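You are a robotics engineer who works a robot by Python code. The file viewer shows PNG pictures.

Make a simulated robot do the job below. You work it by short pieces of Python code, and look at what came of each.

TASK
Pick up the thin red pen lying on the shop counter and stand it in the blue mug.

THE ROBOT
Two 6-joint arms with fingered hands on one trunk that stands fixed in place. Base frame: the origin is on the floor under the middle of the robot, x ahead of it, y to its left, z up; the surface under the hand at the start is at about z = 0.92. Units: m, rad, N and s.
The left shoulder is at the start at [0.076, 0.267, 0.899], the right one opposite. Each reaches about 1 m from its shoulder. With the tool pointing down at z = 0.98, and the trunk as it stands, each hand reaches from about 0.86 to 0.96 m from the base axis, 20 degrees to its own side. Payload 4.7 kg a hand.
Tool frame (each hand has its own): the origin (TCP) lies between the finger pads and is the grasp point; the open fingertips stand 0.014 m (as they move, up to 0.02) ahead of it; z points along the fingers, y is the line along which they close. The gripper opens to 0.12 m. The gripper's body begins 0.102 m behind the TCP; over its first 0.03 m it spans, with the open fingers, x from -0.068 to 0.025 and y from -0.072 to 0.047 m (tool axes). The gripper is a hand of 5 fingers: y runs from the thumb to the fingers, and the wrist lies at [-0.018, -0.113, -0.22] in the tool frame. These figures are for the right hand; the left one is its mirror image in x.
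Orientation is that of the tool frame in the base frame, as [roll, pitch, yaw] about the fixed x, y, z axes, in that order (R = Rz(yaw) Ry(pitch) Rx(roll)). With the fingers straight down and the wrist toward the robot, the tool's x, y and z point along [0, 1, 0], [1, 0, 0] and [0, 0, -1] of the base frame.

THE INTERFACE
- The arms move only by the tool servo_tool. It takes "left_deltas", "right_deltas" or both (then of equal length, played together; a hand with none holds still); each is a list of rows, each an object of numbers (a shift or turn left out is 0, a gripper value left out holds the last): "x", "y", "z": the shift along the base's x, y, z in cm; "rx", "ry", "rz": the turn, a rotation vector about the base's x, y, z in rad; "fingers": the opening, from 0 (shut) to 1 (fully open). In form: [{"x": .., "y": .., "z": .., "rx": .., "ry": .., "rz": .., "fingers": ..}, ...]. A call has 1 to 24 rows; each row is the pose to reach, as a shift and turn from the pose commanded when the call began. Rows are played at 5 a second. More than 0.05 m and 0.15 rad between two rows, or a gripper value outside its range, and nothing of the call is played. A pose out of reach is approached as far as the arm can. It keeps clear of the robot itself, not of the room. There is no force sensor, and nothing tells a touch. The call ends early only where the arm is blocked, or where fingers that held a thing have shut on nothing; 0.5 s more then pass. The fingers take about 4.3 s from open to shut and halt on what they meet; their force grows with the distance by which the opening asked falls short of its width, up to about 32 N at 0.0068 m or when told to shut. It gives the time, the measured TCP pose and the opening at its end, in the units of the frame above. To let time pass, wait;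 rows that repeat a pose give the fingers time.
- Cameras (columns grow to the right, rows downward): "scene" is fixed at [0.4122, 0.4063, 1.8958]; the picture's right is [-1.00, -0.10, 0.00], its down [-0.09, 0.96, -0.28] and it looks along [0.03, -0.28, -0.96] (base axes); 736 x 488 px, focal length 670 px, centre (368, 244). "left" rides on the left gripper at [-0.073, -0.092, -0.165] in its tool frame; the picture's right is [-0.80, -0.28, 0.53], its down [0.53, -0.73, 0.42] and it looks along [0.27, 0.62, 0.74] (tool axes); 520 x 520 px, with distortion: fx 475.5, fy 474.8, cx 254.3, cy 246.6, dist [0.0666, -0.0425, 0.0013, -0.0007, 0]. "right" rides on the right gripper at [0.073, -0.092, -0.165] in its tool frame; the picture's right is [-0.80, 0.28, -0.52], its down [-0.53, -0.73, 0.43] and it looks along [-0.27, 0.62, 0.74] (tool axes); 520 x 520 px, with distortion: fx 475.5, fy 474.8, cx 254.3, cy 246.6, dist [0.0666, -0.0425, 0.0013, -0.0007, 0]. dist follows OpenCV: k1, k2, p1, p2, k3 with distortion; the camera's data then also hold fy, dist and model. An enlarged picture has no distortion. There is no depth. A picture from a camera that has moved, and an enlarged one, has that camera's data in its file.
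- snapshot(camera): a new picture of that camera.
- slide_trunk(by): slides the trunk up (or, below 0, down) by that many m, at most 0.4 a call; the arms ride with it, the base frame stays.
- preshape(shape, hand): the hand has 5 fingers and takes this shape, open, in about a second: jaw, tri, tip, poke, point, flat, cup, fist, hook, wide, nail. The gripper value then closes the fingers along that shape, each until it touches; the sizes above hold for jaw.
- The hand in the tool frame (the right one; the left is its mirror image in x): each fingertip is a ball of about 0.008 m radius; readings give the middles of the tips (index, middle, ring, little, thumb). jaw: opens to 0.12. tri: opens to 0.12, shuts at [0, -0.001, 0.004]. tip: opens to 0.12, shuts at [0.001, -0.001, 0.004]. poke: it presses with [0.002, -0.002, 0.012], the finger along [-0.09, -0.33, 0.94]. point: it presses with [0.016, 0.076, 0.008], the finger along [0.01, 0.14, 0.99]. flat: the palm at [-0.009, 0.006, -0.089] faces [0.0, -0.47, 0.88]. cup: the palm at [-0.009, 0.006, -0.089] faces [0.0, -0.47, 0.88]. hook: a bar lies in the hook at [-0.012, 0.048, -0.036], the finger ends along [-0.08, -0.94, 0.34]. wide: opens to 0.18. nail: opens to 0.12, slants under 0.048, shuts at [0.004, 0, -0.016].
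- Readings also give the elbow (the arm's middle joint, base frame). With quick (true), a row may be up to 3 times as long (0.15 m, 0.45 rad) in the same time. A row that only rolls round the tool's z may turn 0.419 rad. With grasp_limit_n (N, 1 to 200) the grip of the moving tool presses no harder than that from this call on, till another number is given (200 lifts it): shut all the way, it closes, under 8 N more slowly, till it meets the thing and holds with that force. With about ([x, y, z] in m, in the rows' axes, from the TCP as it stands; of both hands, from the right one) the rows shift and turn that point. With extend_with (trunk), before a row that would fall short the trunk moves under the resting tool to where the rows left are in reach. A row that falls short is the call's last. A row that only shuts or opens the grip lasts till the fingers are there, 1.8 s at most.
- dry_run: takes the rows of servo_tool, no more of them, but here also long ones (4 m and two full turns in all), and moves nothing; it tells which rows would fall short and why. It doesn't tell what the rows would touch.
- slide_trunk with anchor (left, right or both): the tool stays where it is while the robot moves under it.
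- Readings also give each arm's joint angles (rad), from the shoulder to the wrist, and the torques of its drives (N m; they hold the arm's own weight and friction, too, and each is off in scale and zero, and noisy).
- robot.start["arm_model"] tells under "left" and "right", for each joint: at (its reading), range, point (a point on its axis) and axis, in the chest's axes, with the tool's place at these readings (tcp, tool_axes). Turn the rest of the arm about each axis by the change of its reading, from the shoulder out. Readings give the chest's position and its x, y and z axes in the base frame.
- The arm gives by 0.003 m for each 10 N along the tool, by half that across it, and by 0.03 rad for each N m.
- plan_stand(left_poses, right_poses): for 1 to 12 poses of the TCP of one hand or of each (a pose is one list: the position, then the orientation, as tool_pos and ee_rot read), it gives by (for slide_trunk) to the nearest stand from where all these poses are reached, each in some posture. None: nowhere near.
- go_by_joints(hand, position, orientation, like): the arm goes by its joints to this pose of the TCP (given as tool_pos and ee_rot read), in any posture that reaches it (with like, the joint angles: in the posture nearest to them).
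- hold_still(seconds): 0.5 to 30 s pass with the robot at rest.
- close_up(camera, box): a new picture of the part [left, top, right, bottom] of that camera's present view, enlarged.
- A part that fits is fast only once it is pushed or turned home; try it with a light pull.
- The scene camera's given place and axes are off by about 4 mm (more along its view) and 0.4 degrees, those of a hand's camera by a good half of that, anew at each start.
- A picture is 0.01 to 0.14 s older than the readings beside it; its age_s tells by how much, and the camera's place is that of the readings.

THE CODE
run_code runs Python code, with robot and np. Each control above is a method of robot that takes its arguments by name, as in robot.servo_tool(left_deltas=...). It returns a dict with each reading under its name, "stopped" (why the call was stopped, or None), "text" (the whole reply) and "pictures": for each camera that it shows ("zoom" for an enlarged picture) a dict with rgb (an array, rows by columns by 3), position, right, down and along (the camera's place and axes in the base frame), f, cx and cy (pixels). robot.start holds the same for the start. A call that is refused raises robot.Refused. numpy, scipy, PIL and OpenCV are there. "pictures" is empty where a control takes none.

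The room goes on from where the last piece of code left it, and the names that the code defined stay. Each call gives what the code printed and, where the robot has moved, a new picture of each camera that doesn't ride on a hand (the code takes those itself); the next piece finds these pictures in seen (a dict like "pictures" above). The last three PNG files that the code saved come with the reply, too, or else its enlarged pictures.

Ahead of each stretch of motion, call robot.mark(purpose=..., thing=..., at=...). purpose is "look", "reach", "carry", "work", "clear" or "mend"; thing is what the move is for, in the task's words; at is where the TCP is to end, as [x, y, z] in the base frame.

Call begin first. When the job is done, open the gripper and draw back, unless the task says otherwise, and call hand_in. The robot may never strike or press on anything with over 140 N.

Request:
begin()

```text
The code runs in /workdir/runs/start0.
time: 0.0
left_tool_pos: [0.4443, 0.5214, 1.1825]
left_ee_rot: [-3.139, 0.001, 1.569]
left_grip_width: 0.1195
left_shape: jaw
left_fingertips: [[-0.0073, 0.0679, 0.0041], [0.0135, 0.0687, 0.0046], [0.0331, 0.068, -0.0002], [0.0507, 0.0668, -0.0216], [0.0003, -0.0688, 0.0023]]
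left_joint angles: [0.264, 2.545, 0.0, 1.379, 2.538, -1.332, -0.033]
left_joint torques: [7.53, 25.36, -0.09, -6.71, -0.13, 0.91, 0.22]
left_elbow: [0.0381, 0.5054, 1.2498]
right_tool_pos: [0.7104, 0.0266, 1.1828]
right_ee_rot: [-3.138, 0.003, 1.57]
right_grip_width: 0.1196
right_shape: jaw
right_fingertips: [[0.0062, 0.0682, 0.0033], [-0.0132, 0.0682, 0.0051], [-0.0334, 0.0688, 0.0004], [-0.0513, 0.067, -0.0217], [0.0001, -0.0685, 0.0025]]
right_joint angles: [2.129, 0.145, 0.0, 0.579, 0.239, -1.991, 0.443]
right_joint torques: [29.2, 11.39, 0.37, 7.29, -0.77, 1.27, -0.01]
right_elbow: [0.4307, -0.1205, 1.1514]
trunk travel left (down, up): [-0.375, 0.565]
chest position: [0.0032, 0.002, 0.8981]
chest axes: [[1.0, 0.0, -0.0034], [0.0, 1.0, -0.0022], [0.0034, 0.0022, 1.0]]
at 0 s; pictures: scene
```

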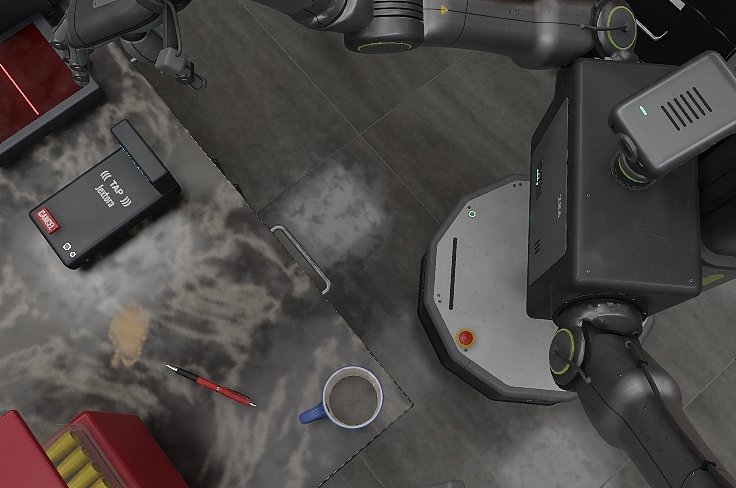

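```python
from PIL import Image
import json
s=robot.start
print(s.keys())
print({k:(v if k!='rgb' else v.shape) for k,v in s['pictures']['scene'].items()})
print(s['arm_model'])
def save(p,name):
    Image.fromarray(p['rgb']).save(name)
r=robot.close_up(camera='scene',box=[150,340,280,427]);zp=r['pictures']['zoom'];save(zp,'zp.png');print(r['text'])
print({k:(v if k!='rgb' else v.shape) for k,v in zp.items()})
r=robot.close_up(camera='scene',box=[280,350,410,437]);zm=r['pictures']['zoom'];save(zm,'zm.png')
r=robot.snapshot(camera='left');l0=r['pictures']['left'];save(l0,'l0.png')
print({k:(v if k!='rgb' else v.shape) for k,v in l0.items()})
```

```text
dict_keys(['stopped', 'text', 'time', 'left_tool_pos', 'left_ee_rot', 'left_grip_width', 'left_shape', 'left_fingertips', 'left_joint angles', 'left_joint torques', 'left_elbow', 'right_tool_pos', 'right_ee_rot', 'right_grip_width', 'right_shape', 'right_fingertips', 'right_joint angles', 'right_joint torques', 'right_elbow', 'trunk travel left (down, up)', 'chest position', 'chest axes', 'pictures', 'arm_model'])
{'position': array([0.4122, 0.4063, 1.8958]), 'right': array([-0.9954, -0.0962,  0.    ]), 'down': array([-0.0923,  0.9554, -0.2806]), 'along': array([ 0.027 , -0.2793, -0.9598]), 'f': 670.4, 'cx': 368.0, 'cy': 244.0, 'age_s': 0.029, 'rgb': (488, 736, 3)}
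{'left': {'at': [0.26389, 2.54434, 0.0, 1.37933, 2.53788, -1.33238, -0.03351], 'range': [[-1.15192, 2.96706], [-0.40143, 2.56563], [0.0, 0.0], [0.03491, 2.51327], [-2.86234, 2.86234], [-2.00713, 2.00713], [-3.00197, 3.00197]], 'point': [[0.0669, 0.1893, 0.001], [0.0728, 0.2646, 0.0019], [0.0516, 0.3372, 0.1053], [0.0334, 0.5041, 0.3546], [0.1177, 0.5259, 0.4206], [0.3206, 0.533, 0.5096], [0.354, 0.5331, 0.4658]], 'axis': [[0.001, -0.9547, -0.2977], [0.9645, -0.0776, 0.2523], [0.0, 0.0, 0.0], [0.2056, 0.8201, -0.534], [-0.9154, -0.0317, -0.4013], [0.0272, -0.9995, 0.017], [-0.6064, -0.003, 0.7952]], 'slides': [False, False, False, False, False, False, False], 'tcp': [0.4353, 0.5159, 0.2899], 'tool_axes': [[-0.0005, 1.0, 0.0034], [1.0, 0.0005, 0.0057], [0.0057, 0.0034, -1.0]]}, 'right': {'at': [2.12878, 0.14399, 0.0, 0.58015, 0.23963, -1.99177, 0.44384], 'range': [[-1.15192, 2.96706], [-0.40143, 2.56563], [0.0, 0.0], [0.03491, 2.51327], [-2.86234, 2.86234], [-2.00713, 2.00713], [-3.00197, 3.00197]], 'point': [[0.0669, -0.1933, 0.0001], [0.0858, -0.2588, 0.0327], [0.1929, -0.2201, 0.0913], [0.4257, -0.1218, 0.2541], [0.4975, -0.0826, 0.3265], [0.5879, 0.0036, 0.5097], [0.6212, 0.0038, 0.466]], 'axis': [[-0.001, -0.956, 0.2934], [0.5323, -0.2489, -0.8092], [0.0, 0.0, 0.0], [0.1305, -0.9203, 0.3689], [0.4078, 0.389, 0.8261], [0.3413, -0.9041, 0.2572], [0.6063, 0.0027, -0.7952]], 'slides': [False, False, False, False, False, False, False], 'tcp': [0.7025, 0.0222, 0.2901], 'tool_axes': [[0.0001, 1.0, 0.0034], [1.0, -0.0001, 0.0056], [0.0057, 0.0034, -1.0]]}}
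5.61 times; it has an f, cx and cy of its own
{'position': array([0.4122, 0.4063, 1.8958]), 'right': array([-0.9954, -0.0962,  0.    ]), 'down': array([-0.0923,  0.9554, -0.2806]), 'along': array([ 0.027 , -0.2793, -0.9598]), 'f': 3760.3, 'cx': 1226.2, 'cy': -538.5, 'age_s': 0.029, 'rgb': (488, 736, 3)}
{'position': array([0.3525, 0.4479, 1.3481]), 'right': array([-0.2808, -0.8038, -0.5245]), 'down': array([-0.7325,  0.5326, -0.424 ]), 'along': array([ 0.6201,  0.2651, -0.7383]), 'f': 475.5, 'cx': 254.3, 'cy': 246.6, 'fy': 474.8, 'dist': array([ 0.0666, -0.0425,  0.0013, -0.0007,  0.    ]), 'model': 'radial', 'age_s': 0.026, 'rgb': (520, 520, 3)}
at 0 s; pictures: zp.png, zm.png, l0.png
```

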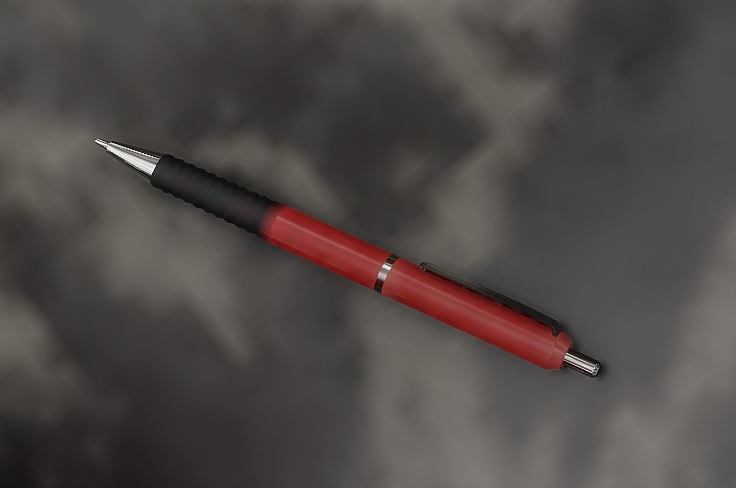

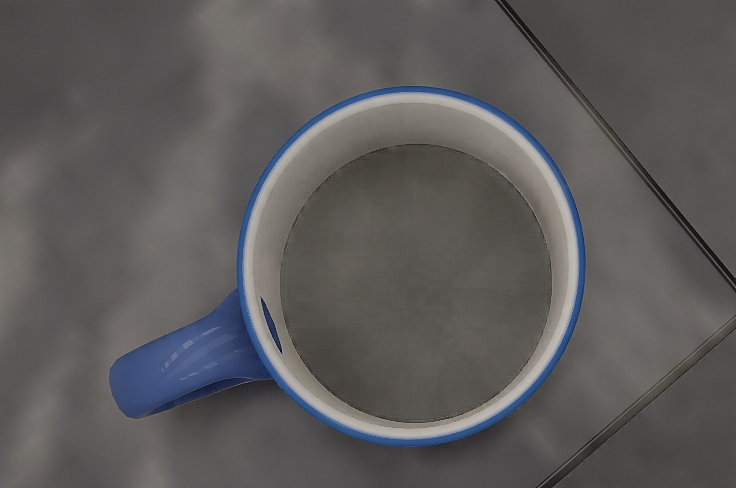

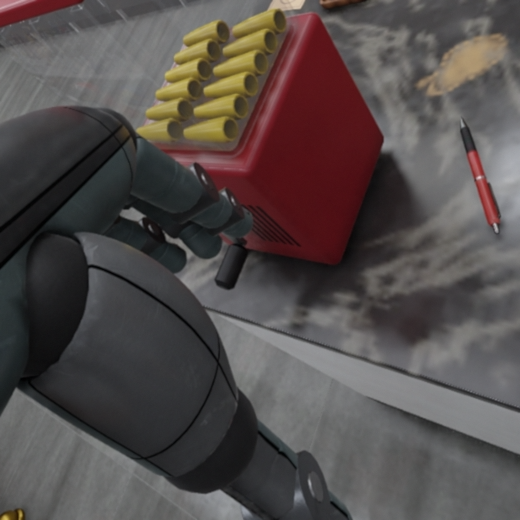

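```python
import cv2
r=robot.snapshot(camera='right');r0=r['pictures']['right'];save(r0,'r0.png')
r=robot.close_up(camera='left',box=[400,110,520,240]);lz=r['pictures']['zoom'];save(lz,'lz.png');print(r['text'])
print({k:(v if k!='rgb' else v.shape) for k,v in lz.items()})
r=robot.close_up(camera='scene',box=[0,244,368,488]);sq=r['pictures']['zoom'];save(sq,'sq.png');print(r['text'])
def ray(p,u,v):
    if 'dist' in p and p['dist'] is not None:
        K=np.array([[p['f'],0,p['cx']],[0,p.get('fy',p['f']),p['cy']],[0,0,1]])
        x,y=cv2.undistortPoints(np.array([[[u,v]]],float),K,np.array(p['dist']))[0,0]
    else:
        x=(u-p['cx'])/p['f'];y=(v-p['cy'])/p.get('fy',p['f'])
    d=p['along']+x*p['right']+y*p['down']
    return np.array(p['position']),d/np.linalg.norm(d)
def onz(p,u,v,z):
    o,d=ray(p,u,v);return o+d*(z-o[2])/d[2]
def tri(*rays):
    A=np.zeros((3,3));b=np.zeros(3)
    for o,d in rays:
        M=np.eye(3)-np.outer(d,d);A+=M;b+=M@o
    X=np.linalg.solve(A,b)
    return X,[np.linalg.norm(np.cross(X-o,d)) for o,d in rays]
def proj(p,X):
    q=np.array(X)-p['position'];c=np.array([q@p['right'],q@p['down'],q@p['along']])
    if 'dist' in p and p['dist'] is not None:
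        K=np.array([[p['f'],0,p['cx']],[0,p.get('fy',p['f']),p['cy']],[0,0,1]])
        return cv2.projectPoints(c[None],np.zeros(3),np.zeros(3),K,np.array(p['dist']))[0][0,0]
    return np.array([p['cx']+p['f']*c[0]/c[2],p['cy']+p.get('fy',p['f'])*c[1]/c[2]])
for u,v in [(95,141),(600,371)]: print(onz(zp,u,v,0.925))
```

```text
4.03 times; it has an f, cx and cy of its own
{'position': array([0.3525, 0.4479, 1.3481]), 'right': array([-0.2808, -0.8038, -0.5245]), 'down': array([-0.7325,  0.5326, -0.424 ]), 'along': array([ 0.6201,  0.2651, -0.7383]), 'f': 1916.1, 'cx': -558.5, 'cy': 546.5, 'age_s': 0.026, 'rgb': (520, 520, 3)}
2.00 times; it has an f, cx and cy of its own
[0.70979284 0.33163752 0.925     ]
[0.5732071  0.37588352 0.925     ]
at 0 s; pictures: r0.png, lz.png, sq.png
```

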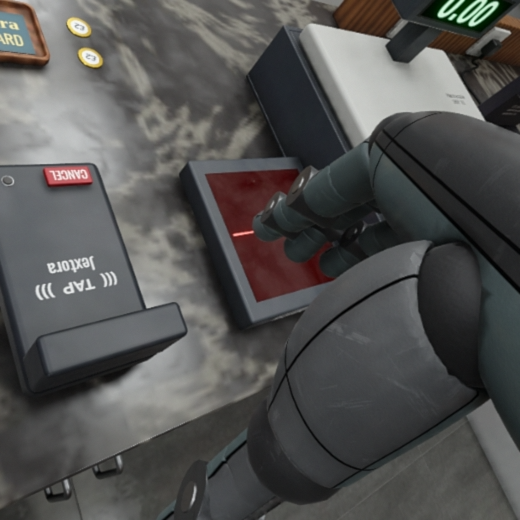

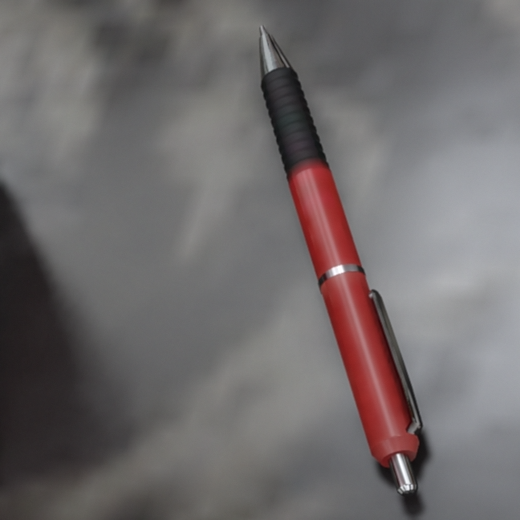

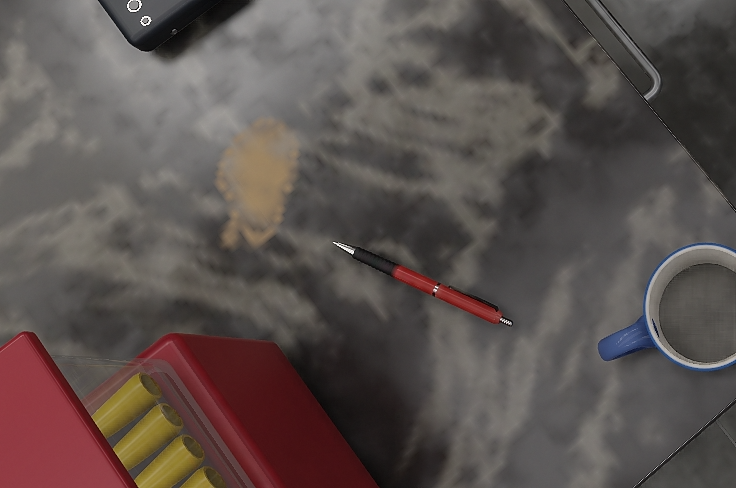

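```python
np.set_printoptions(precision=4,suppress=True)
for nm,a,b in [('tip',(95,141),(261.5,25)),('end',(599,370),(408,491)),('ring',(385,273),(342,274)),('grip',(270,222),(306,167))]:
    print(nm,tri(ray(zp,*a),ray(lz,*b)))
# red box
print('box base corner',tri(ray(sq,276,343),ray(l0,384,141)))
print('box top corner',tri(ray(sq,168,334),ray(l0,316,14)))
for z in (0.92,):
    print(onz(l0,384,141,z),onz(l0,340,264,z))
    print('edge', onz(l0,215,312,z),onz(l0,519,401,z),onz(zm,540,487,z),onz(zm,735,318,z),onz(zm,500,0,z),onz(zm,735,285,z))
print('stain',tri(ray(sq,227,246),ray(l0,418,85)))
for z in (0.98,1.0,1.01,1.02,1.03):
    P=[onz(zm,*q,z) for q in [(237,266),(586,266),(411,86),(411,447)]]
    print(z,np.mean(P,0),np.linalg.norm(P[0]-P[1]),np.linalg.norm(P[2]-P[3]))
for z in (0.925,0.93):
    P=[onz(zm,*q,z) for q in [(281,283),(552,283),(416,144),(416,423)]]
    print(z,np.mean(P,0),np.linalg.norm(P[0]-P[1]),np.linalg.norm(P[2]-P[3]))
```

```text
tip (array([0.7152, 0.331 , 0.9083]), [np.float64(0.0007334110351098164), np.float64(0.0007334110351098482)])
end (array([0.5782, 0.3761, 0.8998]), [np.float64(0.0013534832069292061), np.float64(0.0013534832069293495)])
ring (array([0.6353, 0.357 , 0.9061]), [np.float64(0.0008455719347218807), np.float64(0.0008455719347219249)])
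grip (array([0.666 , 0.3473, 0.9103]), [np.float64(0.0008309446898536916), np.float64(0.0008309446898538184)])
box base corner (array([0.7404, 0.4068, 0.9153]), [np.float64(0.0023253130631510173), np.float64(0.0023253130631510823)])
box top corner (array([0.7418, 0.407 , 1.099 ]), [np.float64(0.0011351021872489948), np.float64(0.0011351021872491056)])
[0.7366 0.4095 0.92  ] [0.6265 0.5185 0.92  ]
edge [0.6609 0.6778 0.92  ] [0.4387 0.4463 0.92  ] [0.4019 0.4011 0.92  ] [0.3568 0.3555 0.92  ] [0.4235 0.2816 0.92  ] [0.3574 0.3474 0.92  ]
stain (array([0.7915, 0.3406, 0.9073]), [np.float64(0.0003072660005145414), np.float64(0.0003072660005145403)])
0.98 [0.4378 0.3538 0.98  ] 0.083006439556876 0.08385344919083176
1.0 [0.4372 0.355  1.    ] 0.08119367608107615 0.08202218801610292
1.01 [0.4369 0.3555 1.01  ] 0.08028729434317622 0.0811065574287386
1.02 [0.4367 0.3561 1.02  ] 0.07938091260527629 0.08019092684137415
1.03 [0.4364 0.3567 1.03  ] 0.07847453086737637 0.07927529625400977
0.925 [0.4376 0.3548 0.925 ] 0.0682412701107949 0.0685236316035447
0.93 [0.4375 0.3551 0.93  ] 0.06788980085806111 0.06817070807859851
at 0 s; pictures: none, as the robot has not moved
```

```python
from scipy.spatial.transform import Rotation as Ro, Slerp
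from scipy.optimize import least_squares
AM=s['arm_model']
chest=np.array(s['chest position']);CA=np.array(s['chest axes']).T
def fk(hand,q,dz=0):
    m=AM[hand];R=np.eye(3);t=np.zeros(3);pts=[]
    for i in range(7):
        p=np.array(m['point'][i]);a=np.array(m['axis'][i])
        pts.append(R@p+t)
        if np.linalg.norm(a)>0:
            Ri=Ro.from_rotvec(a/np.linalg.norm(a)*(q[i]-m['at'][i])).as_matrix()
            t=R@(p-Ri@p)+t;R=R@Ri
    c=chest+[0,0,dz]
    return c+CA@(R@np.array(m['tcp'])+t),CA@R@np.array(m['tool_axes']).T,[c+CA@p for p in pts]
idx=[0,1,3,4,5,6]
def ik(hand,P,Rt,q0,dz=0):
    rg=np.array(AM[hand]['range'])[idx]
    def f(x):
        q=np.zeros(7);q[idx]=x
        p,R,_=fk(hand,q,dz)
        return np.r_[p-P,0.3*Ro.from_matrix(R@Rt.T).as_rotvec()]
    x0=np.clip(np.array(q0)[idx],rg[:,0]+1e-4,rg[:,1]-1e-4)
    r=least_squares(f,x0,bounds=(rg[:,0],rg[:,1]),max_nfev=60)
    q=np.zeros(7);q[idx]=r.x
    return q,np.linalg.norm(r.fun)
rng=np.random.default_rng(0)
def allik(hand,P,Rt,dz=0,n=14):
    rg=np.array(AM[hand]['range']);out=[]
    for k in range(n):
        q0=rng.uniform(rg[:,0],rg[:,1]) if k else AM[hand]['at']
        q,e=ik(hand,P,Rt,q0,dz)
        if e<1e-3 and not any(np.abs(q-o).max()<0.05 for o in out): out.append(q)
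    return out
qL=np.array(s['left_joint angles']);qR=np.array(s['right_joint angles'])
print(fk('left',qL)[:2])
d=np.array([0.951,-0.308,0]);d/=np.linalg.norm(d)
RA=np.c_[-d,np.cross([0,0,-1],-d),[0,0,-1]]
print(RA)
G=np.array([0.605,0.366,0.915])
for dz in (0,0.2,0.4):
    for h in ('left','right'):
        for q in allik(h,G,RA,dz): print('grasp',dz,h,q.round(2),fk(h,q,dz)[2][3].round(2))
```

```text
(array([0.4395, 0.5184, 1.1858]), array([[-0.0012,  1.    ,  0.0031],
       [ 1.    ,  0.0012,  0.0014],
       [ 0.0014,  0.0031, -1.    ]]))
[[-0.9513  0.3081  0.    ]
 [ 0.3081  0.9513  0.    ]
 [-0.      0.     -1.    ]]
grasp 0 right [ 1.89 -0.33  0.    0.56  0.69 -1.52 -0.25] [0.41 0.02 0.98]
grasp 0 right [ 1.89 -0.33  0.    0.56 -2.45  1.52  2.89] [0.41 0.02 0.98]
at 0 s; pictures: none, as the robot has not moved
```

```python
M=np.array([0.437,0.355,1.05])
def Rup(az,tilt=0):
    # tool x up, tool z at azimuth az, pitched down by tilt
    z=np.array([np.cos(az)*np.cos(tilt),np.sin(az)*np.cos(tilt),-np.sin(tilt)])
    x=np.array([np.cos(az)*np.sin(tilt),np.sin(az)*np.sin(tilt),np.cos(tilt)])
    return np.c_[x,np.cross(z,x),z]
import time
t0=time.time()
for dz in (0,0.3):
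    for az in range(-120,181,30):
        for q in allik('left',M,Rup(np.radians(az),np.radians(10)),dz,n=8): print(dz,az,q.round(2),fk('left',q,dz)[2][3].round(2),fk('left',q,dz)[2][5].round(2))
print(time.time()-t0)
```

```text
0 -90 [ 0.93  1.15  0.    1.55 -0.13  1.88  0.97] [0.33 0.61 0.86] [0.55 0.57 1.11]
0 -60 [0.45 1.71 0.   1.81 0.04 1.38 0.52] [0.14 0.68 0.98] [0.43 0.6  1.11]
0 120 [ 1.26 -0.01  0.    2.13  1.34  1.86  1.46] [0.49 0.17 0.79] [0.45 0.11 1.11]
0 150 [1.25 0.17 0.   1.8  1.06 1.99 1.66] [0.5  0.24 0.8 ] [0.57 0.15 1.11]
0 150 [ 1.25  0.17  0.    1.8  -2.08 -1.99 -1.48] [0.5  0.24 0.8 ] [0.57 0.15 1.11]
0.3 -60 [ 0.03  1.27  0.    1.91  2.7  -1.39 -2.88] [0.11 0.67 1.07] [0.43 0.6  1.11]
0.3 -60 [ 0.03  1.27  0.    1.91 -0.44  1.39  0.27] [0.11 0.67 1.07] [0.43 0.6  1.11]
0.3 -30 [-0.66  1.92  0.    2.23  0.59  0.77 -0.86] [0.1  0.67 1.33] [0.31 0.56 1.11]
0.3 -30 [-0.66  1.92  0.    2.23 -2.55 -0.77  2.28] [0.1  0.67 1.33] [0.31 0.56 1.11]
4.607964992523193
at 0 s; pictures: none, as the robot has not moved
```

```python
RB=RA@np.diag([-1,-1,1])
def Rdn(az,tilt=0): return Rup(az,tilt)@np.diag([-1,-1,1])
t0=time.time()
for dz in (-0.2,0,0.2,0.4,0.55):
    for nm,R_ in (('A',RA),('B',RB)):
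      for h in ('left','right'):
        for q in allik(h,G,R_,dz,n=8)[:1]: print('grasp',nm,dz,h,q.round(2),fk(h,q,dz)[2][3].round(2))
for dz in (0,0.25):
  for nm,F in (('xup',Rup),('xdn',Rdn)):
    for h in ('right','left'):
      if h=='left' and nm=='xup': continue
      for az in range(-150,181,30):
        for q in allik(h,M,F(np.radians(az),np.radians(15)),dz,n=6)[:1]: print(h,nm,dz,az,q.round(2),fk(h,q,dz)[2][3].round(2),fk(h,q,dz)[2][5].round(2))
print(time.time()-t0)
```

```text
grasp A 0 right [ 1.89 -0.33  0.    0.56  0.69 -1.52 -0.25] [0.41 0.02 0.98]
grasp A 0.55 left [ 0.32  0.08  0.    1.62 -0.54 -1.73  1.19] [0.24 0.29 1.05]
grasp B 0.55 left [ 0.55  0.46  0.    1.04  1.06 -1.84 -1.85] [0.33 0.43 1.15]
right xup 0 150 [ 1.47 -0.35  0.    1.25  1.32 -1.46  0.9 ] [ 0.43 -0.01  0.84] [0.57 0.15 1.09]
right xdn 0 90 [ 1.53 -0.34  0.    1.28  1.58 -1.57 -1.92] [ 0.44 -0.01  0.86] [0.55 0.15 1.12]
left xdn 0 -150 [ 0.93  1.09  0.    1.52  2.71 -1.78  0.68] [0.35 0.6  0.85] [0.57 0.56 1.09]
left xdn 0 -120 [ 0.52  1.58  0.    1.78  2.85 -1.21  0.46] [0.17 0.68 0.94] [0.45 0.6  1.09]
left xdn 0 60 [ 1.23 -0.07  0.    2.2   1.01  1.81 -2.  ] [0.48 0.15 0.77] [0.43 0.11 1.09]
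left xdn 0.25 -150 [ 0.5   0.93  0.    1.61  2.46 -1.84  0.3 ] [0.27 0.59 0.95] [0.57 0.56 1.09]
left xdn 0.25 -120 [ 0.12  1.29  0.    1.87  2.59 -1.16  0.15] [0.13 0.67 1.03] [0.45 0.6  1.09]
15.377572536468506
at 0 s; pictures: none, as the robot has not moved
```

```python
G2=np.array([0.678,0.343,0.915])
for dz in (-0.1,-0.05,0,0.05,0.1,0.15,0.2):
    for g in (G,G2,G2+[0,0,0.1]):
        q,e=ik('right',g,RA,[1.89,-0.33,0,0.56,0.69,-1.52,-0.25],dz);print(dz,g,q.round(2),round(e,4),fk('right',q,dz)[2][3].round(2))
for tilt in (10,20,30):
  for az in (60,70,80,90,100,110,120,130):
    q,e=ik('right',M,Rdn(np.radians(az),np.radians(tilt)),[1.53,-0.34,0,1.28,1.58,-1.57,-1.92],0);print(tilt,az,q.round(2),round(e,4))
def eul(R): return Ro.from_matrix(R).as_euler('xyz').tolist()
print(robot.plan_stand(right_poses=[list(G2)+eul(RA),list(M)+eul(Rdn(np.radians(100),np.radians(15)))])['text'])
for dz in (0.45,0.55):
  for az in range(-120,181,30):
    for q in allik('left',M,Rup(np.radians(az),np.radians(20)),dz,n=6)[:2]: print('L',dz,az,q.round(2))
```

```text
-0.1 [0.605 0.366 0.915] [ 2.21 -0.24  0.    0.17  0.9  -1.42 -0.35] 0.0143 [0.36 0.03 1.  ]
-0.1 [0.678 0.343 0.915] [ 2.14 -0.18  0.    0.17  0.88 -1.37 -0.44] 0.0412 [0.39 0.   0.99]
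-0.1 [0.678 0.343 1.015] [ 2.24 -0.12  0.    0.17  0.92 -1.4  -0.41] 0.0739 [ 0.37 -0.01  1.04]
-0.05 [0.605 0.366 0.915] [ 2.15 -0.28  0.    0.17  0.87 -1.39 -0.37] 0.0003 [0.37 0.03 1.03]
-0.05 [0.678 0.343 0.915] [ 2.08 -0.22  0.    0.17  0.85 -1.34 -0.46] 0.0279 [0.4  0.01 1.02]
-0.05 [0.678 0.343 1.015] [ 2.19 -0.15  0.    0.17  0.9  -1.39 -0.42] 0.0566 [ 0.38 -0.01  1.07]
0 [0.605 0.366 0.915] [ 1.89 -0.33  0.    0.56  0.69 -1.52 -0.25] 0.0 [0.41 0.02 0.98]
0 [0.678 0.343 0.915] [ 2.02 -0.25  0.    0.17  0.82 -1.31 -0.48] 0.0166 [0.4  0.01 1.04]
0 [0.678 0.343 1.015] [ 2.14 -0.18  0.    0.17  0.88 -1.37 -0.44] 0.0412 [0.39 0.   1.09]
0.05 [0.605 0.366 0.915] [ 1.74 -0.39  0.    0.7   0.59 -1.54 -0.24] 0.0 [0.41 0.02 0.98]
0.05 [0.678 0.343 0.915] [ 1.96 -0.28  0.    0.17  0.79 -1.28 -0.5 ] 0.0076 [0.41 0.02 1.07]
0.05 [0.678 0.343 1.015] [ 2.08 -0.22  0.    0.17  0.85 -1.34 -0.46] 0.0279 [0.4  0.01 1.12]
0.1 [0.605 0.366 0.915] [ 1.68 -0.4   0.    0.67  0.57 -1.5  -0.3 ] 0.0142 [0.41 0.02 1.  ]
0.1 [0.678 0.343 0.915] [ 1.89 -0.31  0.    0.17  0.76 -1.23 -0.52] 0.001 [0.41 0.02 1.09]
0.1 [0.678 0.343 1.015] [ 2.02 -0.25  0.    0.17  0.82 -1.31 -0.48] 0.0166 [0.4  0.01 1.14]
0.15 [0.605 0.366 0.915] [ 1.67 -0.4   0.    0.54  0.6  -1.41 -0.38] 0.0322 [0.41 0.02 1.05]
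0.15 [0.678 0.343 0.915] [ 1.71 -0.35  0.    0.38  0.63 -1.28 -0.48] 0.0 [0.42 0.01 1.07]
0.15 [0.678 0.343 1.015] [ 1.96 -0.28  0.    0.17  0.79 -1.28 -0.5 ] 0.0076 [0.41 0.02 1.17]
0.2 [0.605 0.366 0.915] [ 1.86 -0.4   0.    0.03  0.8  -1.13 -0.59] 0.0431 [0.4  0.04 1.16]
0.2 [0.678 0.343 0.915] [ 1.6  -0.38  0.    0.43  0.56 -1.25 -0.49] 0.0 [0.42 0.01 1.08]
0.2 [0.678 0.343 1.015] [ 1.89 -0.31  0.    0.17  0.76 -1.23 -0.52] 0.001 [0.41 0.02 1.19]
10 60 [ 1.45 -0.4   0.    1.65  1.06 -1.52 -1.54] 0.0406
10 70 [ 1.43 -0.4   0.    1.58  1.21 -1.5  -1.68] 0.02
10 80 [ 1.42 -0.4   0.    1.49  1.36 -1.5  -1.81] 0.0002
10 90 [ 1.48 -0.35  0.    1.32  1.58 -1.53 -1.97] 0.0
10 100 [ 1.56 -0.32  0.    1.11  1.77 -1.61 -2.15] 0.0
10 110 [ 1.68 -0.3   0.    0.83  1.94 -1.74 -2.34] 0.0
10 120 [ 1.95 -0.28  0.    0.27  2.07 -1.98 -2.69] 0.0
10 130 [ 1.88 -0.3   0.    0.39  2.1  -2.01 -2.64] 0.0351
20 60 [ 1.52 -0.4   0.    1.6   1.05 -1.6  -1.42] 0.0219
20 70 [ 1.5  -0.4   0.    1.54  1.19 -1.57 -1.55] 0.0023
20 80 [ 1.53 -0.36  0.    1.4   1.39 -1.57 -1.7 ] 0.0
20 90 [ 1.59 -0.32  0.    1.22  1.59 -1.61 -1.88] 0.0
20 100 [ 1.67 -0.29  0.    1.    1.76 -1.69 -2.07] 0.0
20 110 [ 1.8  -0.27  0.    0.7   1.9  -1.82 -2.3 ] 0.0
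20 120 [ 2.01 -0.27  0.    0.26  1.98 -2.01 -2.6 ] 0.0092
20 130 [ 1.91 -0.29  0.    0.44  2.01 -2.01 -2.53] 0.0475
30 60 [ 1.59 -0.4   0.    1.52  1.05 -1.66 -1.31] 0.0031
30 70 [ 1.61 -0.36  0.    1.42  1.24 -1.64 -1.45] 0.0
30 80 [ 1.64 -0.32  0.    1.27  1.43 -1.65 -1.62] 0.0
30 90 [ 1.7  -0.29  0.    1.09  1.6  -1.69 -1.81] 0.0
30 100 [ 1.79 -0.27  0.    0.86  1.74 -1.78 -2.02] 0.0
30 110 [ 1.96 -0.26  0.    0.49  1.85 -1.92 -2.31] 0.0
30 120 [ 2.02 -0.27  0.    0.35  1.9  -2.01 -2.46] 0.024
30 130 [ 1.95 -0.29  0.    0.48  1.93 -2.01 -2.43] 0.0636
by: None
L 0.45 -60 [ 0.02  0.98  0.    1.8   2.29 -1.57 -2.78]
L 0.45 -60 [ 0.02  0.98  0.    1.79 -0.85  1.57  0.37]
L 0.45 -30 [-0.3   1.13  0.    2.11  2.3  -0.83 -2.72]
L 0.45 -30 [-0.3   1.13  0.    2.11 -0.84  0.83  0.42]
L 0.45 0 [-0.46  1.    0.    2.42  1.21 -0.37 -1.68]
L 0.45 0 [-0.46  1.    0.    2.42 -1.93  0.36  1.46]
L 0.55 -60 [ 0.01  0.8   0.    1.61  2.1  -1.7  -2.92]
L 0.55 -60 [ 0.01  0.8   0.    1.61 -1.04  1.7   0.22]
L 0.55 -30 [-0.28  0.86  0.    1.92  2.1  -1.03 -2.8 ]
L 0.55 -30 [-0.28  0.86  0.    1.92 -1.04  1.03  0.34]
L 0.55 0 [-0.46  0.7   0.    2.2   1.53 -0.53 -2.28]
L 0.55 0 [-0.46  0.7   0.    2.2  -1.61  0.53  0.86]
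L 0.55 30 [-0.49  0.26  0.    2.38  0.43 -0.59 -1.5 ]
L 0.55 30 [-0.49  0.26  0.    2.38 -2.72  0.59  1.64]
L 0.55 60 [-0.45 -0.28  0.    2.37 -0.31 -0.63 -1.29]
L 0.55 60 [-0.45 -0.28  0.    2.37  2.83  0.63  1.86]
L 0.55 120 [ 0.06 -0.39  0.    1.89 -1.64 -1.43 -0.2 ]
L 0.55 120 [ 0.06 -0.39  0.    1.89  1.5   1.43  2.94]
at 0 s; pictures: scene
```

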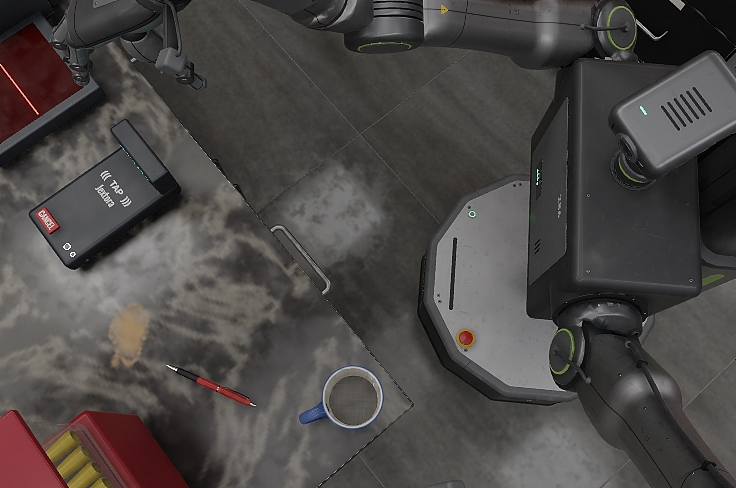

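```python
def ps(**k): return robot.plan_stand(**k)['text']
print('R G',ps(right_poses=[list(G)+eul(RA)]))
print('R G2',ps(right_poses=[list(G2)+eul(RA)]))
print('R place dn',ps(right_poses=[list(M)+eul(Rdn(np.radians(100),np.radians(15)))]))
print('R place up',ps(right_poses=[list(M)+eul(Rup(np.radians(155),np.radians(15)))]))
print('L A',ps(left_poses=[list(G)+eul(RA)]))
print('L A+',ps(left_poses=[list(G)+eul(RA),list(G+[0,0,.1])+eul(RA)]))
print('L B',ps(left_poses=[list(G)+eul(RB)]))
for az in (-60,-30,0,15,30,45,60,90,120):
    print(az,ps(left_poses=[list(M)+eul(Rup(np.radians(az),np.radians(20)))]),'|',ps(left_poses=[list(G)+eul(RA),list(M)+eul(Rup(np.radians(az),np.radians(20))),list(M+[0,0,.1])+eul(Rup(np.radians(az),np.radians(20)))]))
```

```text
R G by: None
R G2 by: None
R place dn by: None
R place up by: None
L A by: 0.5
L A+ by: None
L B by: 0.5
-60 by: 0.0 | by: 0.5
-30 by: -0.2 | by: 0.5
0 by: -0.2 | by: 0.5
15 by: -0.1 | by: None
30 by: -0.1 | by: None
45 by: None | by: None
60 by: None | by: None
90 by: None | by: None
120 by: 0.1 | by: None
at 0 s; pictures: scene
```

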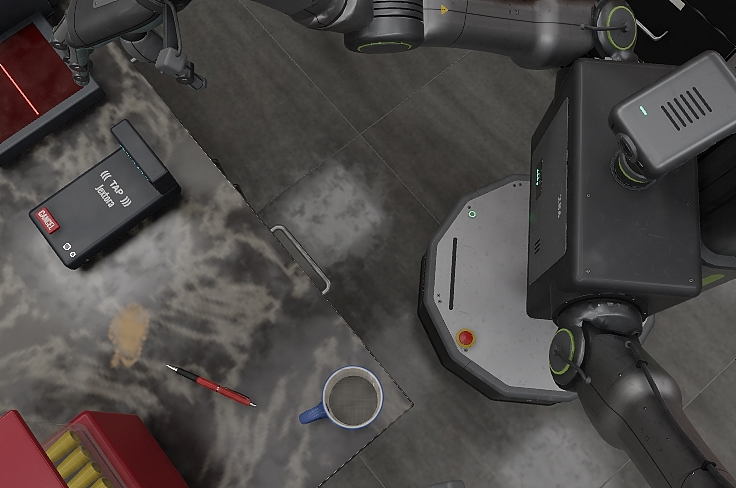

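```python
for h,q in (('left',qL),('right',qR)):
    P0,R0,_=fk(h,q)
    for dz in np.arange(0,0.56,0.055):
        q,e=ik(h,P0,R0,q,dz);print(h,round(dz,3),q.round(2),round(e,4),fk(h,q,dz)[2][3].round(2))
q=np.array([0.32,0.08,0,1.62,-0.54,-1.73,1.19])
for hh in np.arange(-0.02,0.16,0.02):
    q,e=ik('left',G+[0,0,hh],RA,q,0.55);print(round(hh,3),q.round(2),round(e,4),fk('left',q,.55)[2][3].round(2),fk('left',q,.55)[2][5].round(2))
```

```text
left 0.0 [ 0.26  2.54  0.    1.38  2.54 -1.33 -0.03] 0.0 [0.04 0.51 1.25]
left 0.055 [ 0.38  2.41  0.    1.58  2.36 -1.28  0.12] 0.0 [0.03 0.55 1.27]
left 0.11 [ 0.51  2.22  0.    1.75  2.13 -1.32  0.31] 0.0 [0.04 0.61 1.27]
left 0.165 [ 0.73  1.92  0.    1.89  1.86 -1.56  0.5 ] 0.0095 [0.09 0.66 1.23]
left 0.22 [ 0.61  1.92  0.    1.97  1.82 -1.47  0.55] 0.0303 [0.1  0.66 1.28]
left 0.275 [ 0.47  1.92  0.    2.05  1.75 -1.36  0.6 ] 0.0452 [0.1  0.66 1.33]
left 0.33 [ 0.31  1.92  0.    2.13  1.65 -1.23  0.67] 0.0534 [0.1  0.66 1.38]
left 0.385 [ 0.13  1.92  0.    2.2   1.51 -1.08  0.76] 0.0544 [0.1  0.67 1.43]
left 0.44 [-0.06  1.92  0.    2.26  1.32 -0.92  0.88] 0.0477 [0.1  0.67 1.48]
left 0.495 [-0.27  1.92  0.    2.29  1.09 -0.75  1.02] 0.0327 [0.1  0.67 1.53]
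left 0.55 [-0.47  1.92  0.    2.28  0.81 -0.6   1.2 ] 0.0094 [0.1  0.67 1.58]
right 0.0 [ 2.13  0.14  0.    0.58  0.24 -1.99  0.44] 0.0 [ 0.43 -0.12  1.15]
right 0.055 [ 2.03  0.11  0.    0.68  0.22 -2.01  0.46] 0.0214 [ 0.45 -0.12  1.16]
right 0.11 [ 1.91  0.07  0.    0.79  0.19 -2.01  0.47] 0.0403 [ 0.47 -0.12  1.17]
right 0.165 [ 1.77  0.03  0.    0.95  0.14 -2.01  0.47] 0.0532 [ 0.49 -0.12  1.16]
right 0.22 [ 1.6  -0.02  0.    1.15  0.07 -2.01  0.46] 0.0582 [ 0.5  -0.12  1.14]
right 0.275 [ 1.43 -0.09  0.    1.34 -0.05 -2.01  0.42] 0.0539 [ 0.49 -0.11  1.12]
right 0.33 [ 1.28 -0.17  0.    1.48 -0.18 -2.01  0.36] 0.0406 [ 0.47 -0.1   1.11]
right 0.385 [ 1.17 -0.23  0.    1.57 -0.27 -2.01  0.31] 0.0204 [ 0.44 -0.09  1.12]
right 0.44 [ 1.07 -0.27  0.    1.61 -0.32 -1.99  0.27] 0.0 [ 0.42 -0.09  1.14]
right 0.495 [ 0.96 -0.31  0.    1.61 -0.37 -1.89  0.24] 0.0 [ 0.39 -0.08  1.16]
right 0.55 [ 0.85 -0.35  0.    1.6  -0.41 -1.77  0.22] 0.0 [ 0.36 -0.08  1.19]
-0.02 [ 0.31  0.08  0.    1.57 -0.54 -1.68  1.22] 0.0 [0.23 0.29 1.05] [0.55 0.26 1.12]
0.0 [ 0.32  0.08  0.    1.62 -0.54 -1.73  1.19] 0.0 [0.24 0.29 1.05] [0.55 0.26 1.14]
0.02 [ 0.33  0.09  0.    1.67 -0.54 -1.78  1.17] 0.0 [0.24 0.29 1.06] [0.55 0.26 1.16]
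0.04 [ 0.34  0.1   0.    1.71 -0.54 -1.83  1.14] 0.0 [0.25 0.3  1.06] [0.55 0.26 1.18]
0.06 [ 0.36  0.1   0.    1.75 -0.54 -1.88  1.11] 0.0 [0.26 0.3  1.06] [0.55 0.26 1.2 ]
0.08 [ 0.38  0.11  0.    1.78 -0.54 -1.93  1.09] 0.0 [0.26 0.3  1.07] [0.55 0.26 1.22]
0.1 [ 0.4   0.12  0.    1.82 -0.54 -1.98  1.06] 0.0 [0.27 0.31 1.07] [0.55 0.26 1.24]
0.12 [ 0.42  0.13  0.    1.84 -0.55 -2.01  1.04] 0.005 [0.28 0.31 1.07] [0.55 0.26 1.25]
0.14 [ 0.43  0.12  0.    1.87 -0.57 -2.01  1.02] 0.0166 [0.28 0.3  1.08] [0.55 0.26 1.26]
at 0 s; pictures: none, as the robot has not moved
```

```python
qg,_=ik('left',G+[0,0,0.06],RA,[0.36,0.1,0,1.75,-0.54,-1.88,1.11],0.55)
def show(q,dz):
    p,R,pts=fk('left',q,dz)
    cam=p+R@[-0.073,-0.092,-0.165]
    print(q.round(2),'tcp',p.round(2),'z',R[:,2].round(2),'y',R[:,1].round(2),'elb',pts[3].round(2),'wr',pts[5].round(2),'cam',cam.round(2))
for t in np.linspace(0,1,11): show(qL+(qg-qL)*t,0.55)
print()
for yaw in (0,20,40,60,72):
  for P in ([0.52,0.42,1.15],[0.56,0.40,1.10],[0.58,0.38,1.05]):
    R_=Ro.from_euler('z',yaw-72,degrees=True).as_matrix()@RA
    q,e=ik('left',np.array(P),R_,qg,0.55);print(yaw,P,q.round(2),round(e,4))
```

```text
[ 0.26  2.54  0.    1.38  2.54 -1.33 -0.03] tcp [0.44 0.52 1.74] z [ 0.  0. -1.] y [1. 0. 0.] elb [0.04 0.51 1.8 ] wr [0.33 0.54 1.96] cam [0.35 0.45 1.9 ]
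[ 0.27  2.3   0.    1.42  2.23 -1.39  0.08] tcp [0.45 0.61 1.64] z [-0.1  -0.01 -1.  ] y [ 0.99  0.12 -0.1 ] elb [0.06 0.58 1.74] wr [0.36 0.62 1.87] cam [0.38 0.53 1.81]
[ 0.28  2.06  0.    1.45  1.92 -1.44  0.2 ] tcp [0.46 0.68 1.54] z [-0.18 -0.02 -0.98] y [ 0.96  0.23 -0.18] elb [0.09 0.64 1.65] wr [0.39 0.68 1.77] cam [0.42 0.59 1.71]
[ 0.29  1.81  0.    1.49  1.62 -1.5   0.31] tcp [0.48 0.72 1.42] z [-0.24 -0.02 -0.97] y [ 0.91  0.34 -0.23] elb [0.11 0.68 1.56] wr [0.42 0.71 1.66] cam [0.46 0.63 1.6 ]
[ 0.3   1.57  0.    1.53  1.31 -1.55  0.43] tcp [0.51 0.74 1.31] z [-0.27 -0.02 -0.96] y [ 0.87  0.43 -0.25] elb [0.15 0.69 1.46] wr [0.46 0.71 1.56] cam [0.5  0.63 1.49]
[ 0.31  1.32  0.    1.56  1.   -1.61  0.54] tcp [0.53 0.72 1.21] z [-0.28 -0.01 -0.96] y [ 0.82  0.53 -0.24] elb [0.18 0.67 1.37] wr [0.49 0.68 1.45] cam [0.54 0.61 1.38]
[ 0.32  1.08  0.    1.6   0.69 -1.66  0.66] tcp [0.56 0.68 1.12] z [-0.26 -0.   -0.97] y [ 0.76  0.62 -0.2 ] elb [0.2  0.64 1.27] wr [0.52 0.63 1.36] cam [0.58 0.57 1.29]
[ 0.33  0.84  0.    1.64  0.39 -1.71  0.77] tcp [0.58 0.62 1.05] z [-0.22  0.   -0.98] y [ 0.69  0.71 -0.15] elb [0.23 0.57 1.19] wr [0.54 0.55 1.29] cam [0.61 0.5  1.22]
[ 0.34  0.59  0.    1.67  0.08 -1.77  0.88] tcp [0.6  0.54 1.  ] z [-0.15  0.   -0.99] y [ 0.59  0.8  -0.09] elb [0.24 0.49 1.13] wr [0.55 0.46 1.23] cam [0.63 0.42 1.17]
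[ 0.35  0.35  0.    1.71 -0.23 -1.82  1.  ] tcp [0.61 0.46 0.98] z [-0.08  0.   -1.  ] y [ 0.47  0.88 -0.04] elb [0.25 0.4  1.08] wr [0.56 0.36 1.2 ] cam [0.64 0.34 1.14]
[ 0.36  0.1   0.    1.75 -0.54 -1.88  1.11] tcp [0.6  0.37 0.98] z [ 0.  0. -1.] y [ 0.31  0.95 -0.  ] elb [0.26 0.3  1.06] wr [0.55 0.26 1.2 ] cam [0.65 0.26 1.14]

0 [0.52, 0.42, 1.15] [ 0.21  0.93  0.    2.29  0.78 -1.61  0.61] 0.0
0 [0.56, 0.4, 1.1] [ 0.24  0.7   0.    2.16  0.6  -1.64  0.43] 0.0
0 [0.58, 0.38, 1.05] [ 0.23  0.54  0.    2.07  0.46 -1.58  0.31] 0.0
20 [0.52, 0.42, 1.15] [ 0.27  0.77  0.    2.34  0.52 -1.92  0.82] 0.0
20 [0.56, 0.4, 1.1] [ 0.28  0.56  0.    2.2   0.3  -1.85  0.63] 0.0
20 [0.58, 0.38, 1.05] [ 0.25  0.42  0.    2.1   0.15 -1.74  0.52] 0.0
40 [0.52, 0.42, 1.15] [ 0.26  0.71  0.    2.33  0.34 -2.01  1.01] 0.0306
40 [0.56, 0.4, 1.1] [ 0.32  0.43  0.    2.19 -0.01 -2.01  0.76] 0.0063
40 [0.58, 0.38, 1.05] [ 0.3   0.3   0.    2.08 -0.15 -1.89  0.69] 0.0
60 [0.52, 0.42, 1.15] [ 0.25  0.28  0.    2.29 -0.43 -2.01  0.8 ] 0.0758
60 [0.56, 0.4, 1.1] [ 0.32  0.25  0.    2.12 -0.39 -2.01  0.85] 0.0368
60 [0.58, 0.38, 1.05] [ 0.35  0.2   0.    2.01 -0.4  -2.01  0.88] 0.0016
72 [0.52, 0.42, 1.15] [ 0.29  0.08  0.    2.25 -0.81 -2.01  0.75] 0.086
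72 [0.56, 0.4, 1.1] [ 0.34  0.15  0.    2.07 -0.62 -2.01  0.93] 0.0526
72 [0.58, 0.38, 1.05] [ 0.36  0.14  0.    1.94 -0.56 -2.01  1.  ] 0.0195
at 0 s; pictures: none, as the robot has not moved
```

```python
R0=Ro.from_euler('xyz',s['left_ee_rot']).as_matrix()
for P in ([0.52,0.45,1.22],[0.55,0.43,1.22],[0.56,0.42,1.2],[0.58,0.42,1.22]):
  for yaw in (-10,0):
    q=np.array([0.4,1.0,0,2.3,1.0,-1.8,0.6])
    for dz in (0.4,0.48,0.555):
        q,e=ik('left',np.array(P),Ro.from_euler('z',yaw,degrees=True).as_matrix()@R0,q,dz);print(P,yaw,dz,q.round(2),round(e,4))
```

```text
[0.52, 0.45, 1.22] -10 0.4 [ 0.51  1.48  0.    2.16  1.45 -1.46  0.58] 0.0
[0.52, 0.45, 1.22] -10 0.48 [ 0.34  1.39  0.    2.21  1.29 -1.38  0.58] 0.0
[0.52, 0.45, 1.22] -10 0.555 [ 0.22  1.24  0.    2.22  1.12 -1.37  0.52] 0.0
[0.52, 0.45, 1.22] 0 0.4 [ 0.56  1.43  0.    2.21  1.35 -1.61  0.78] 0.0
[0.52, 0.45, 1.22] 0 0.48 [ 0.38  1.34  0.    2.26  1.18 -1.53  0.77] 0.0
[0.52, 0.45, 1.22] 0 0.555 [ 0.25  1.19  0.    2.27  1.   -1.51  0.71] 0.0
[0.55, 0.43, 1.22] -10 0.4 [ 0.66  1.26  0.    2.12  1.34 -1.69  0.57] 0.0
[0.55, 0.43, 1.22] -10 0.48 [ 0.48  1.19  0.    2.17  1.2  -1.6   0.54] 0.0
[0.55, 0.43, 1.22] -10 0.555 [ 0.34  1.08  0.    2.18  1.04 -1.54  0.47] 0.0
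[0.55, 0.43, 1.22] 0 0.4 [ 0.69  1.21  0.    2.16  1.23 -1.82  0.74] 0.0
[0.55, 0.43, 1.22] 0 0.48 [ 0.51  1.14  0.    2.22  1.09 -1.73  0.71] 0.0
[0.55, 0.43, 1.22] 0 0.555 [ 0.36  1.03  0.    2.22  0.92 -1.67  0.64] 0.0
[0.56, 0.42, 1.2] -10 0.4 [ 0.65  1.18  0.    2.13  1.26 -1.73  0.56] 0.0
[0.56, 0.42, 1.2] -10 0.48 [ 0.48  1.1   0.    2.17  1.12 -1.64  0.52] 0.0
[0.56, 0.42, 1.2] -10 0.555 [ 0.35  0.98  0.    2.16  0.97 -1.58  0.43] 0.0
[0.56, 0.42, 1.2] 0 0.4 [ 0.68  1.13  0.    2.17  1.16 -1.86  0.73] 0.0
[0.56, 0.42, 1.2] 0 0.48 [ 0.51  1.05  0.    2.21  1.01 -1.77  0.68] 0.0
[0.56, 0.42, 1.2] 0 0.555 [ 0.37  0.93  0.    2.2   0.84 -1.7   0.59] 0.0
[0.58, 0.42, 1.22] -10 0.4 [ 0.74  1.13  0.    2.05  1.24 -1.8   0.52] 0.0
[0.58, 0.42, 1.22] -10 0.48 [ 0.56  1.07  0.    2.1   1.12 -1.7   0.48] 0.0
[0.58, 0.42, 1.22] -10 0.555 [ 0.42  0.97  0.    2.11  0.98 -1.63  0.41] 0.0
[0.58, 0.42, 1.22] 0 0.4 [ 0.76  1.08  0.    2.1   1.13 -1.92  0.68] 0.0
[0.58, 0.42, 1.22] 0 0.48 [ 0.58  1.02  0.    2.15  1.   -1.82  0.64] 0.0
[0.58, 0.42, 1.22] 0 0.555 [ 0.44  0.92  0.    2.15  0.85 -1.74  0.57] 0.0
at 0 s; pictures: none, as the robot has not moved
```

```python
r=robot.close_up(camera='left',box=[0,0,330,330]);lb=r['pictures']['zoom'];save(lb,'lb.png')
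r=robot.close_up(camera='scene',box=[0,360,193,488]);sb=r['pictures']['zoom'];save(sb,'sb.png')
for z in (1.2,1.25,1.27,1.3): print(z,onz(sq,24,331,z),onz(sq,135,487,z),onz(l0,0,20,z),onz(l0,80,3,z))
W=np.array([0.49,0.41,1.20])
qw,e=ik('left',W,R0,[0.56,1.39,0,2.21,1.33,-1.64,0.79],0.4);print(qw,e)
print(ik('left',W,R0,qw,0.48),ik('left',W,R0,qw,0.555))
for t in np.linspace(0,1,11): show(qL+(qw-qL)*t,0.4)
```

```text
1.2 [0.7724 0.4115 1.2   ] [0.7003 0.4789 1.2   ] [0.9708 0.6911 1.2   ] [0.8333 0.5738 1.2   ]
1.25 [0.7466 0.4111 1.25  ] [0.6796 0.4737 1.25  ] [0.7621 0.609  1.25  ] [0.671  0.5313 1.25  ]
1.27 [0.7362 0.4109 1.27  ] [0.6713 0.4716 1.27  ] [0.6786 0.5762 1.27  ] [0.6061 0.5143 1.27  ]
1.3 [0.7207 0.4107 1.3   ] [0.6589 0.4685 1.3   ] [0.5533 0.5269 1.3   ] [0.5087 0.4888 1.3   ]
[ 0.5689  1.371   0.      2.3663  1.3218 -1.6869  0.9283] 6.477173245803141e-10
(array([ 0.3825,  1.2467,  0.    ,  2.4128,  1.1175, -1.6524,  0.8843]), np.float64(1.850978343888783e-11)) (array([ 0.2349,  1.0736,  0.    ,  2.4071,  0.9097, -1.6439,  0.7691]), np.float64(1.2125864825737524e-14))
[ 0.26  2.54  0.    1.38  2.54 -1.33 -0.03] tcp [0.44 0.52 1.59] z [ 0.  0. -1.] y [1. 0. 0.] elb [0.04 0.51 1.65] wr [0.33 0.54 1.81] cam [0.35 0.45 1.75]
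[ 0.29  2.43  0.    1.48  2.42 -1.37  0.06] tcp [0.43 0.54 1.53] z [-0.09 -0.03 -1.  ] y [ 1.    0.03 -0.09] elb [0.04 0.55 1.62] wr [0.34 0.56 1.76] cam [0.36 0.47 1.7 ]
[ 0.32  2.31  0.    1.58  2.29 -1.4   0.16] tcp [0.43 0.55 1.47] z [-0.17 -0.05 -0.98] y [ 0.98  0.04 -0.17] elb [0.05 0.58 1.59] wr [0.35 0.57 1.71] cam [0.37 0.48 1.65]
[ 0.36  2.19  0.    1.68  2.17 -1.44  0.26] tcp [0.43 0.55 1.42] z [-0.23 -0.05 -0.97] y [ 0.97  0.04 -0.23] elb [0.06 0.61 1.55] wr [0.37 0.58 1.66] cam [0.38 0.48 1.6 ]
[ 0.39  2.08  0.    1.77  2.05 -1.47  0.35] tcp [0.43 0.55 1.37] z [-0.27 -0.04 -0.96] y [ 0.96  0.04 -0.27] elb [0.08 0.64 1.51] wr [0.38 0.57 1.61] cam [0.39 0.48 1.56]
[ 0.42  1.96  0.    1.87  1.93 -1.51  0.45] tcp [0.44 0.54 1.33] z [-0.29 -0.02 -0.96] y [ 0.96  0.04 -0.29] elb [0.09 0.66 1.47] wr [0.39 0.56 1.57] cam [0.4  0.47 1.51]
[ 0.45  1.84  0.    1.97  1.81 -1.54  0.54] tcp [0.44 0.53 1.29] z [-0.28  0.   -0.96] y [ 0.96  0.03 -0.28] elb [0.11 0.67 1.43] wr [0.4  0.54 1.53] cam [0.4  0.45 1.47]
[ 0.48  1.72  0.    2.07  1.69 -1.58  0.64] tcp [0.45 0.5  1.26] z [-0.24  0.02 -0.97] y [ 0.97  0.03 -0.24] elb [0.14 0.68 1.39] wr [0.4  0.52 1.5 ] cam [0.41 0.43 1.44]
[ 0.51  1.61  0.    2.17  1.57 -1.62  0.74] tcp [0.47 0.48 1.23] z [-0.19  0.03 -0.98] y [ 0.98  0.02 -0.19] elb [0.16 0.68 1.34] wr [0.4  0.49 1.47] cam [0.41 0.4  1.41]
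[ 0.54  1.49  0.    2.27  1.44 -1.65  0.83] tcp [0.48 0.45 1.21] z [-0.1   0.03 -0.99] y [ 0.99  0.01 -0.1 ] elb [0.19 0.68 1.3 ] wr [0.39 0.46 1.44] cam [0.4  0.37 1.38]
[ 0.57  1.37  0.    2.37  1.32 -1.69  0.93] tcp [0.49 0.41 1.2 ] z [-0. -0. -1.] y [ 1. -0. -0.] elb [0.22 0.67 1.26] wr [0.38 0.43 1.42] cam [0.4  0.34 1.37]
at 0 s; pictures: lb.png, sb.png
```

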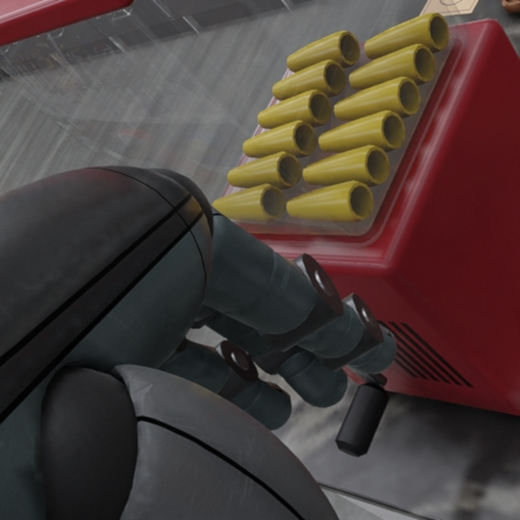

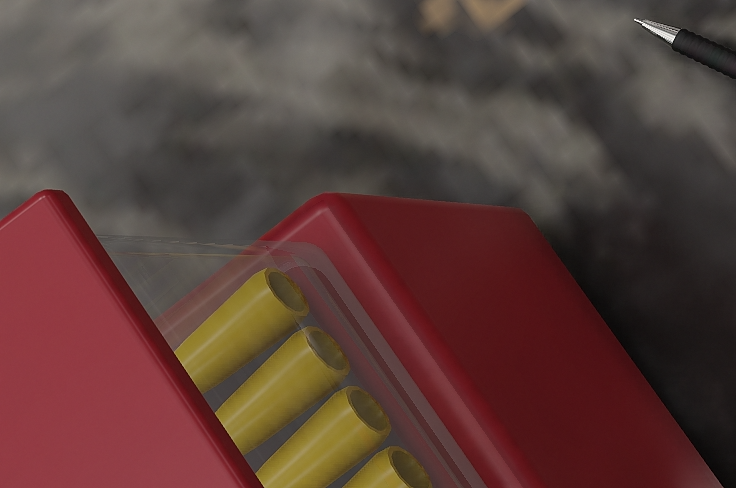

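```python
robot.mark(purpose='reach',thing='thin red pen',at=[0.605,0.366,0.92])
r=robot.preshape(shape='nail',hand='left');print(r['text'])
r=robot.slide_trunk(by=0.4);print(r['text'])
st=r
l1=robot.snapshot(camera='left')['pictures']['left'];save(l1,'l1.png')
r1=robot.snapshot(camera='right')['pictures']['right'];save(r1,'r1.png')
```

```text
time: 0.9
left_tool_pos: [0.444, 0.5214, 1.1824]
left_ee_rot: [-3.139, 0.001, 1.57]
left_grip_width: 0.1128
left_shape: nail
left_fingertips: [[0.0002, 0.0684, 0.003], [0.0104, -0.0049, -0.0495], [0.0299, -0.0083, -0.0604], [0.0428, -0.0109, -0.0655], [0.0001, -0.0685, 0.002]]
left_joint angles: [0.264, 2.545, 0.0, 1.379, 2.538, -1.333, -0.033]
left_joint torques: [6.85, 25.16, -0.03, -6.68, -0.08, 0.91, 0.19]
left_elbow: [0.0381, 0.5054, 1.2498]
right_tool_pos: [0.7101, 0.0269, 1.1832]
right_ee_rot: [-3.138, 0.003, 1.57]
right_grip_width: 0.1196
right_shape: jaw
right_fingertips: [[0.0062, 0.0682, 0.0033], [-0.0132, 0.0682, 0.0051], [-0.0334, 0.0688, 0.0004], [-0.0513, 0.067, -0.0217], [0.0001, -0.0685, 0.0025]]
right_joint angles: [2.133, 0.143, 0.0, 0.572, 0.239, -1.99, 0.443]
right_joint torques: [29.34, 11.04, 0.0, 7.56, -0.7, 1.24, 0.02]
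right_elbow: [0.4308, -0.1201, 1.1529]
trunk travel left (down, up): [-0.375, 0.565]
chest position: [0.0031, 0.002, 0.8981]
chest axes: [[1.0, 0.0, -0.0033], [0.0, 1.0, -0.0022], [0.0033, 0.0022, 1.0]]
time: 6.2
left_tool_pos: [0.4432, 0.5219, 1.5815]
left_ee_rot: [-3.139, 0.001, 1.569]
left_grip_width: 0.1128
left_shape: nail
left_fingertips: [[0.0002, 0.0684, 0.003], [0.0113, -0.0042, -0.0562], [0.03, -0.0083, -0.0661], [0.0447, -0.0096, -0.0729], [0.0001, -0.0685, 0.002]]
left_joint angles: [0.271, 2.541, 0.0, 1.386, 2.532, -1.333, -0.028]
left_joint torques: [6.72, 26.24, -0.02, -6.8, -0.07, 0.8, 0.18]
left_elbow: [0.0383, 0.5058, 1.6497]
right_tool_pos: [0.7118, 0.0277, 1.5825]
right_ee_rot: [-3.138, 0.003, 1.57]
right_grip_width: 0.1195
right_shape: jaw
right_fingertips: [[0.0062, 0.0682, 0.0033], [-0.0132, 0.0682, 0.0051], [-0.0334, 0.0688, 0.0004], [-0.0513, 0.067, -0.0217], [0.0001, -0.0685, 0.0025]]
right_joint angles: [2.124, 0.143, 0.0, 0.59, 0.239, -1.998, 0.443]
right_joint torques: [30.31, 11.95, -0.19, 7.54, -0.58, 1.28, 0.1]
right_elbow: [0.4318, -0.1202, 1.554]
trunk travel left (down, up): [-0.775, 0.165]
chest position: [0.004, 0.0033, 1.2986]
chest axes: [[1.0, 0.0, -0.0033], [0.0, 1.0, -0.0023], [0.0033, 0.0023, 1.0]]
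at 7 s; pictures: scene, l1.png, r1.png
```

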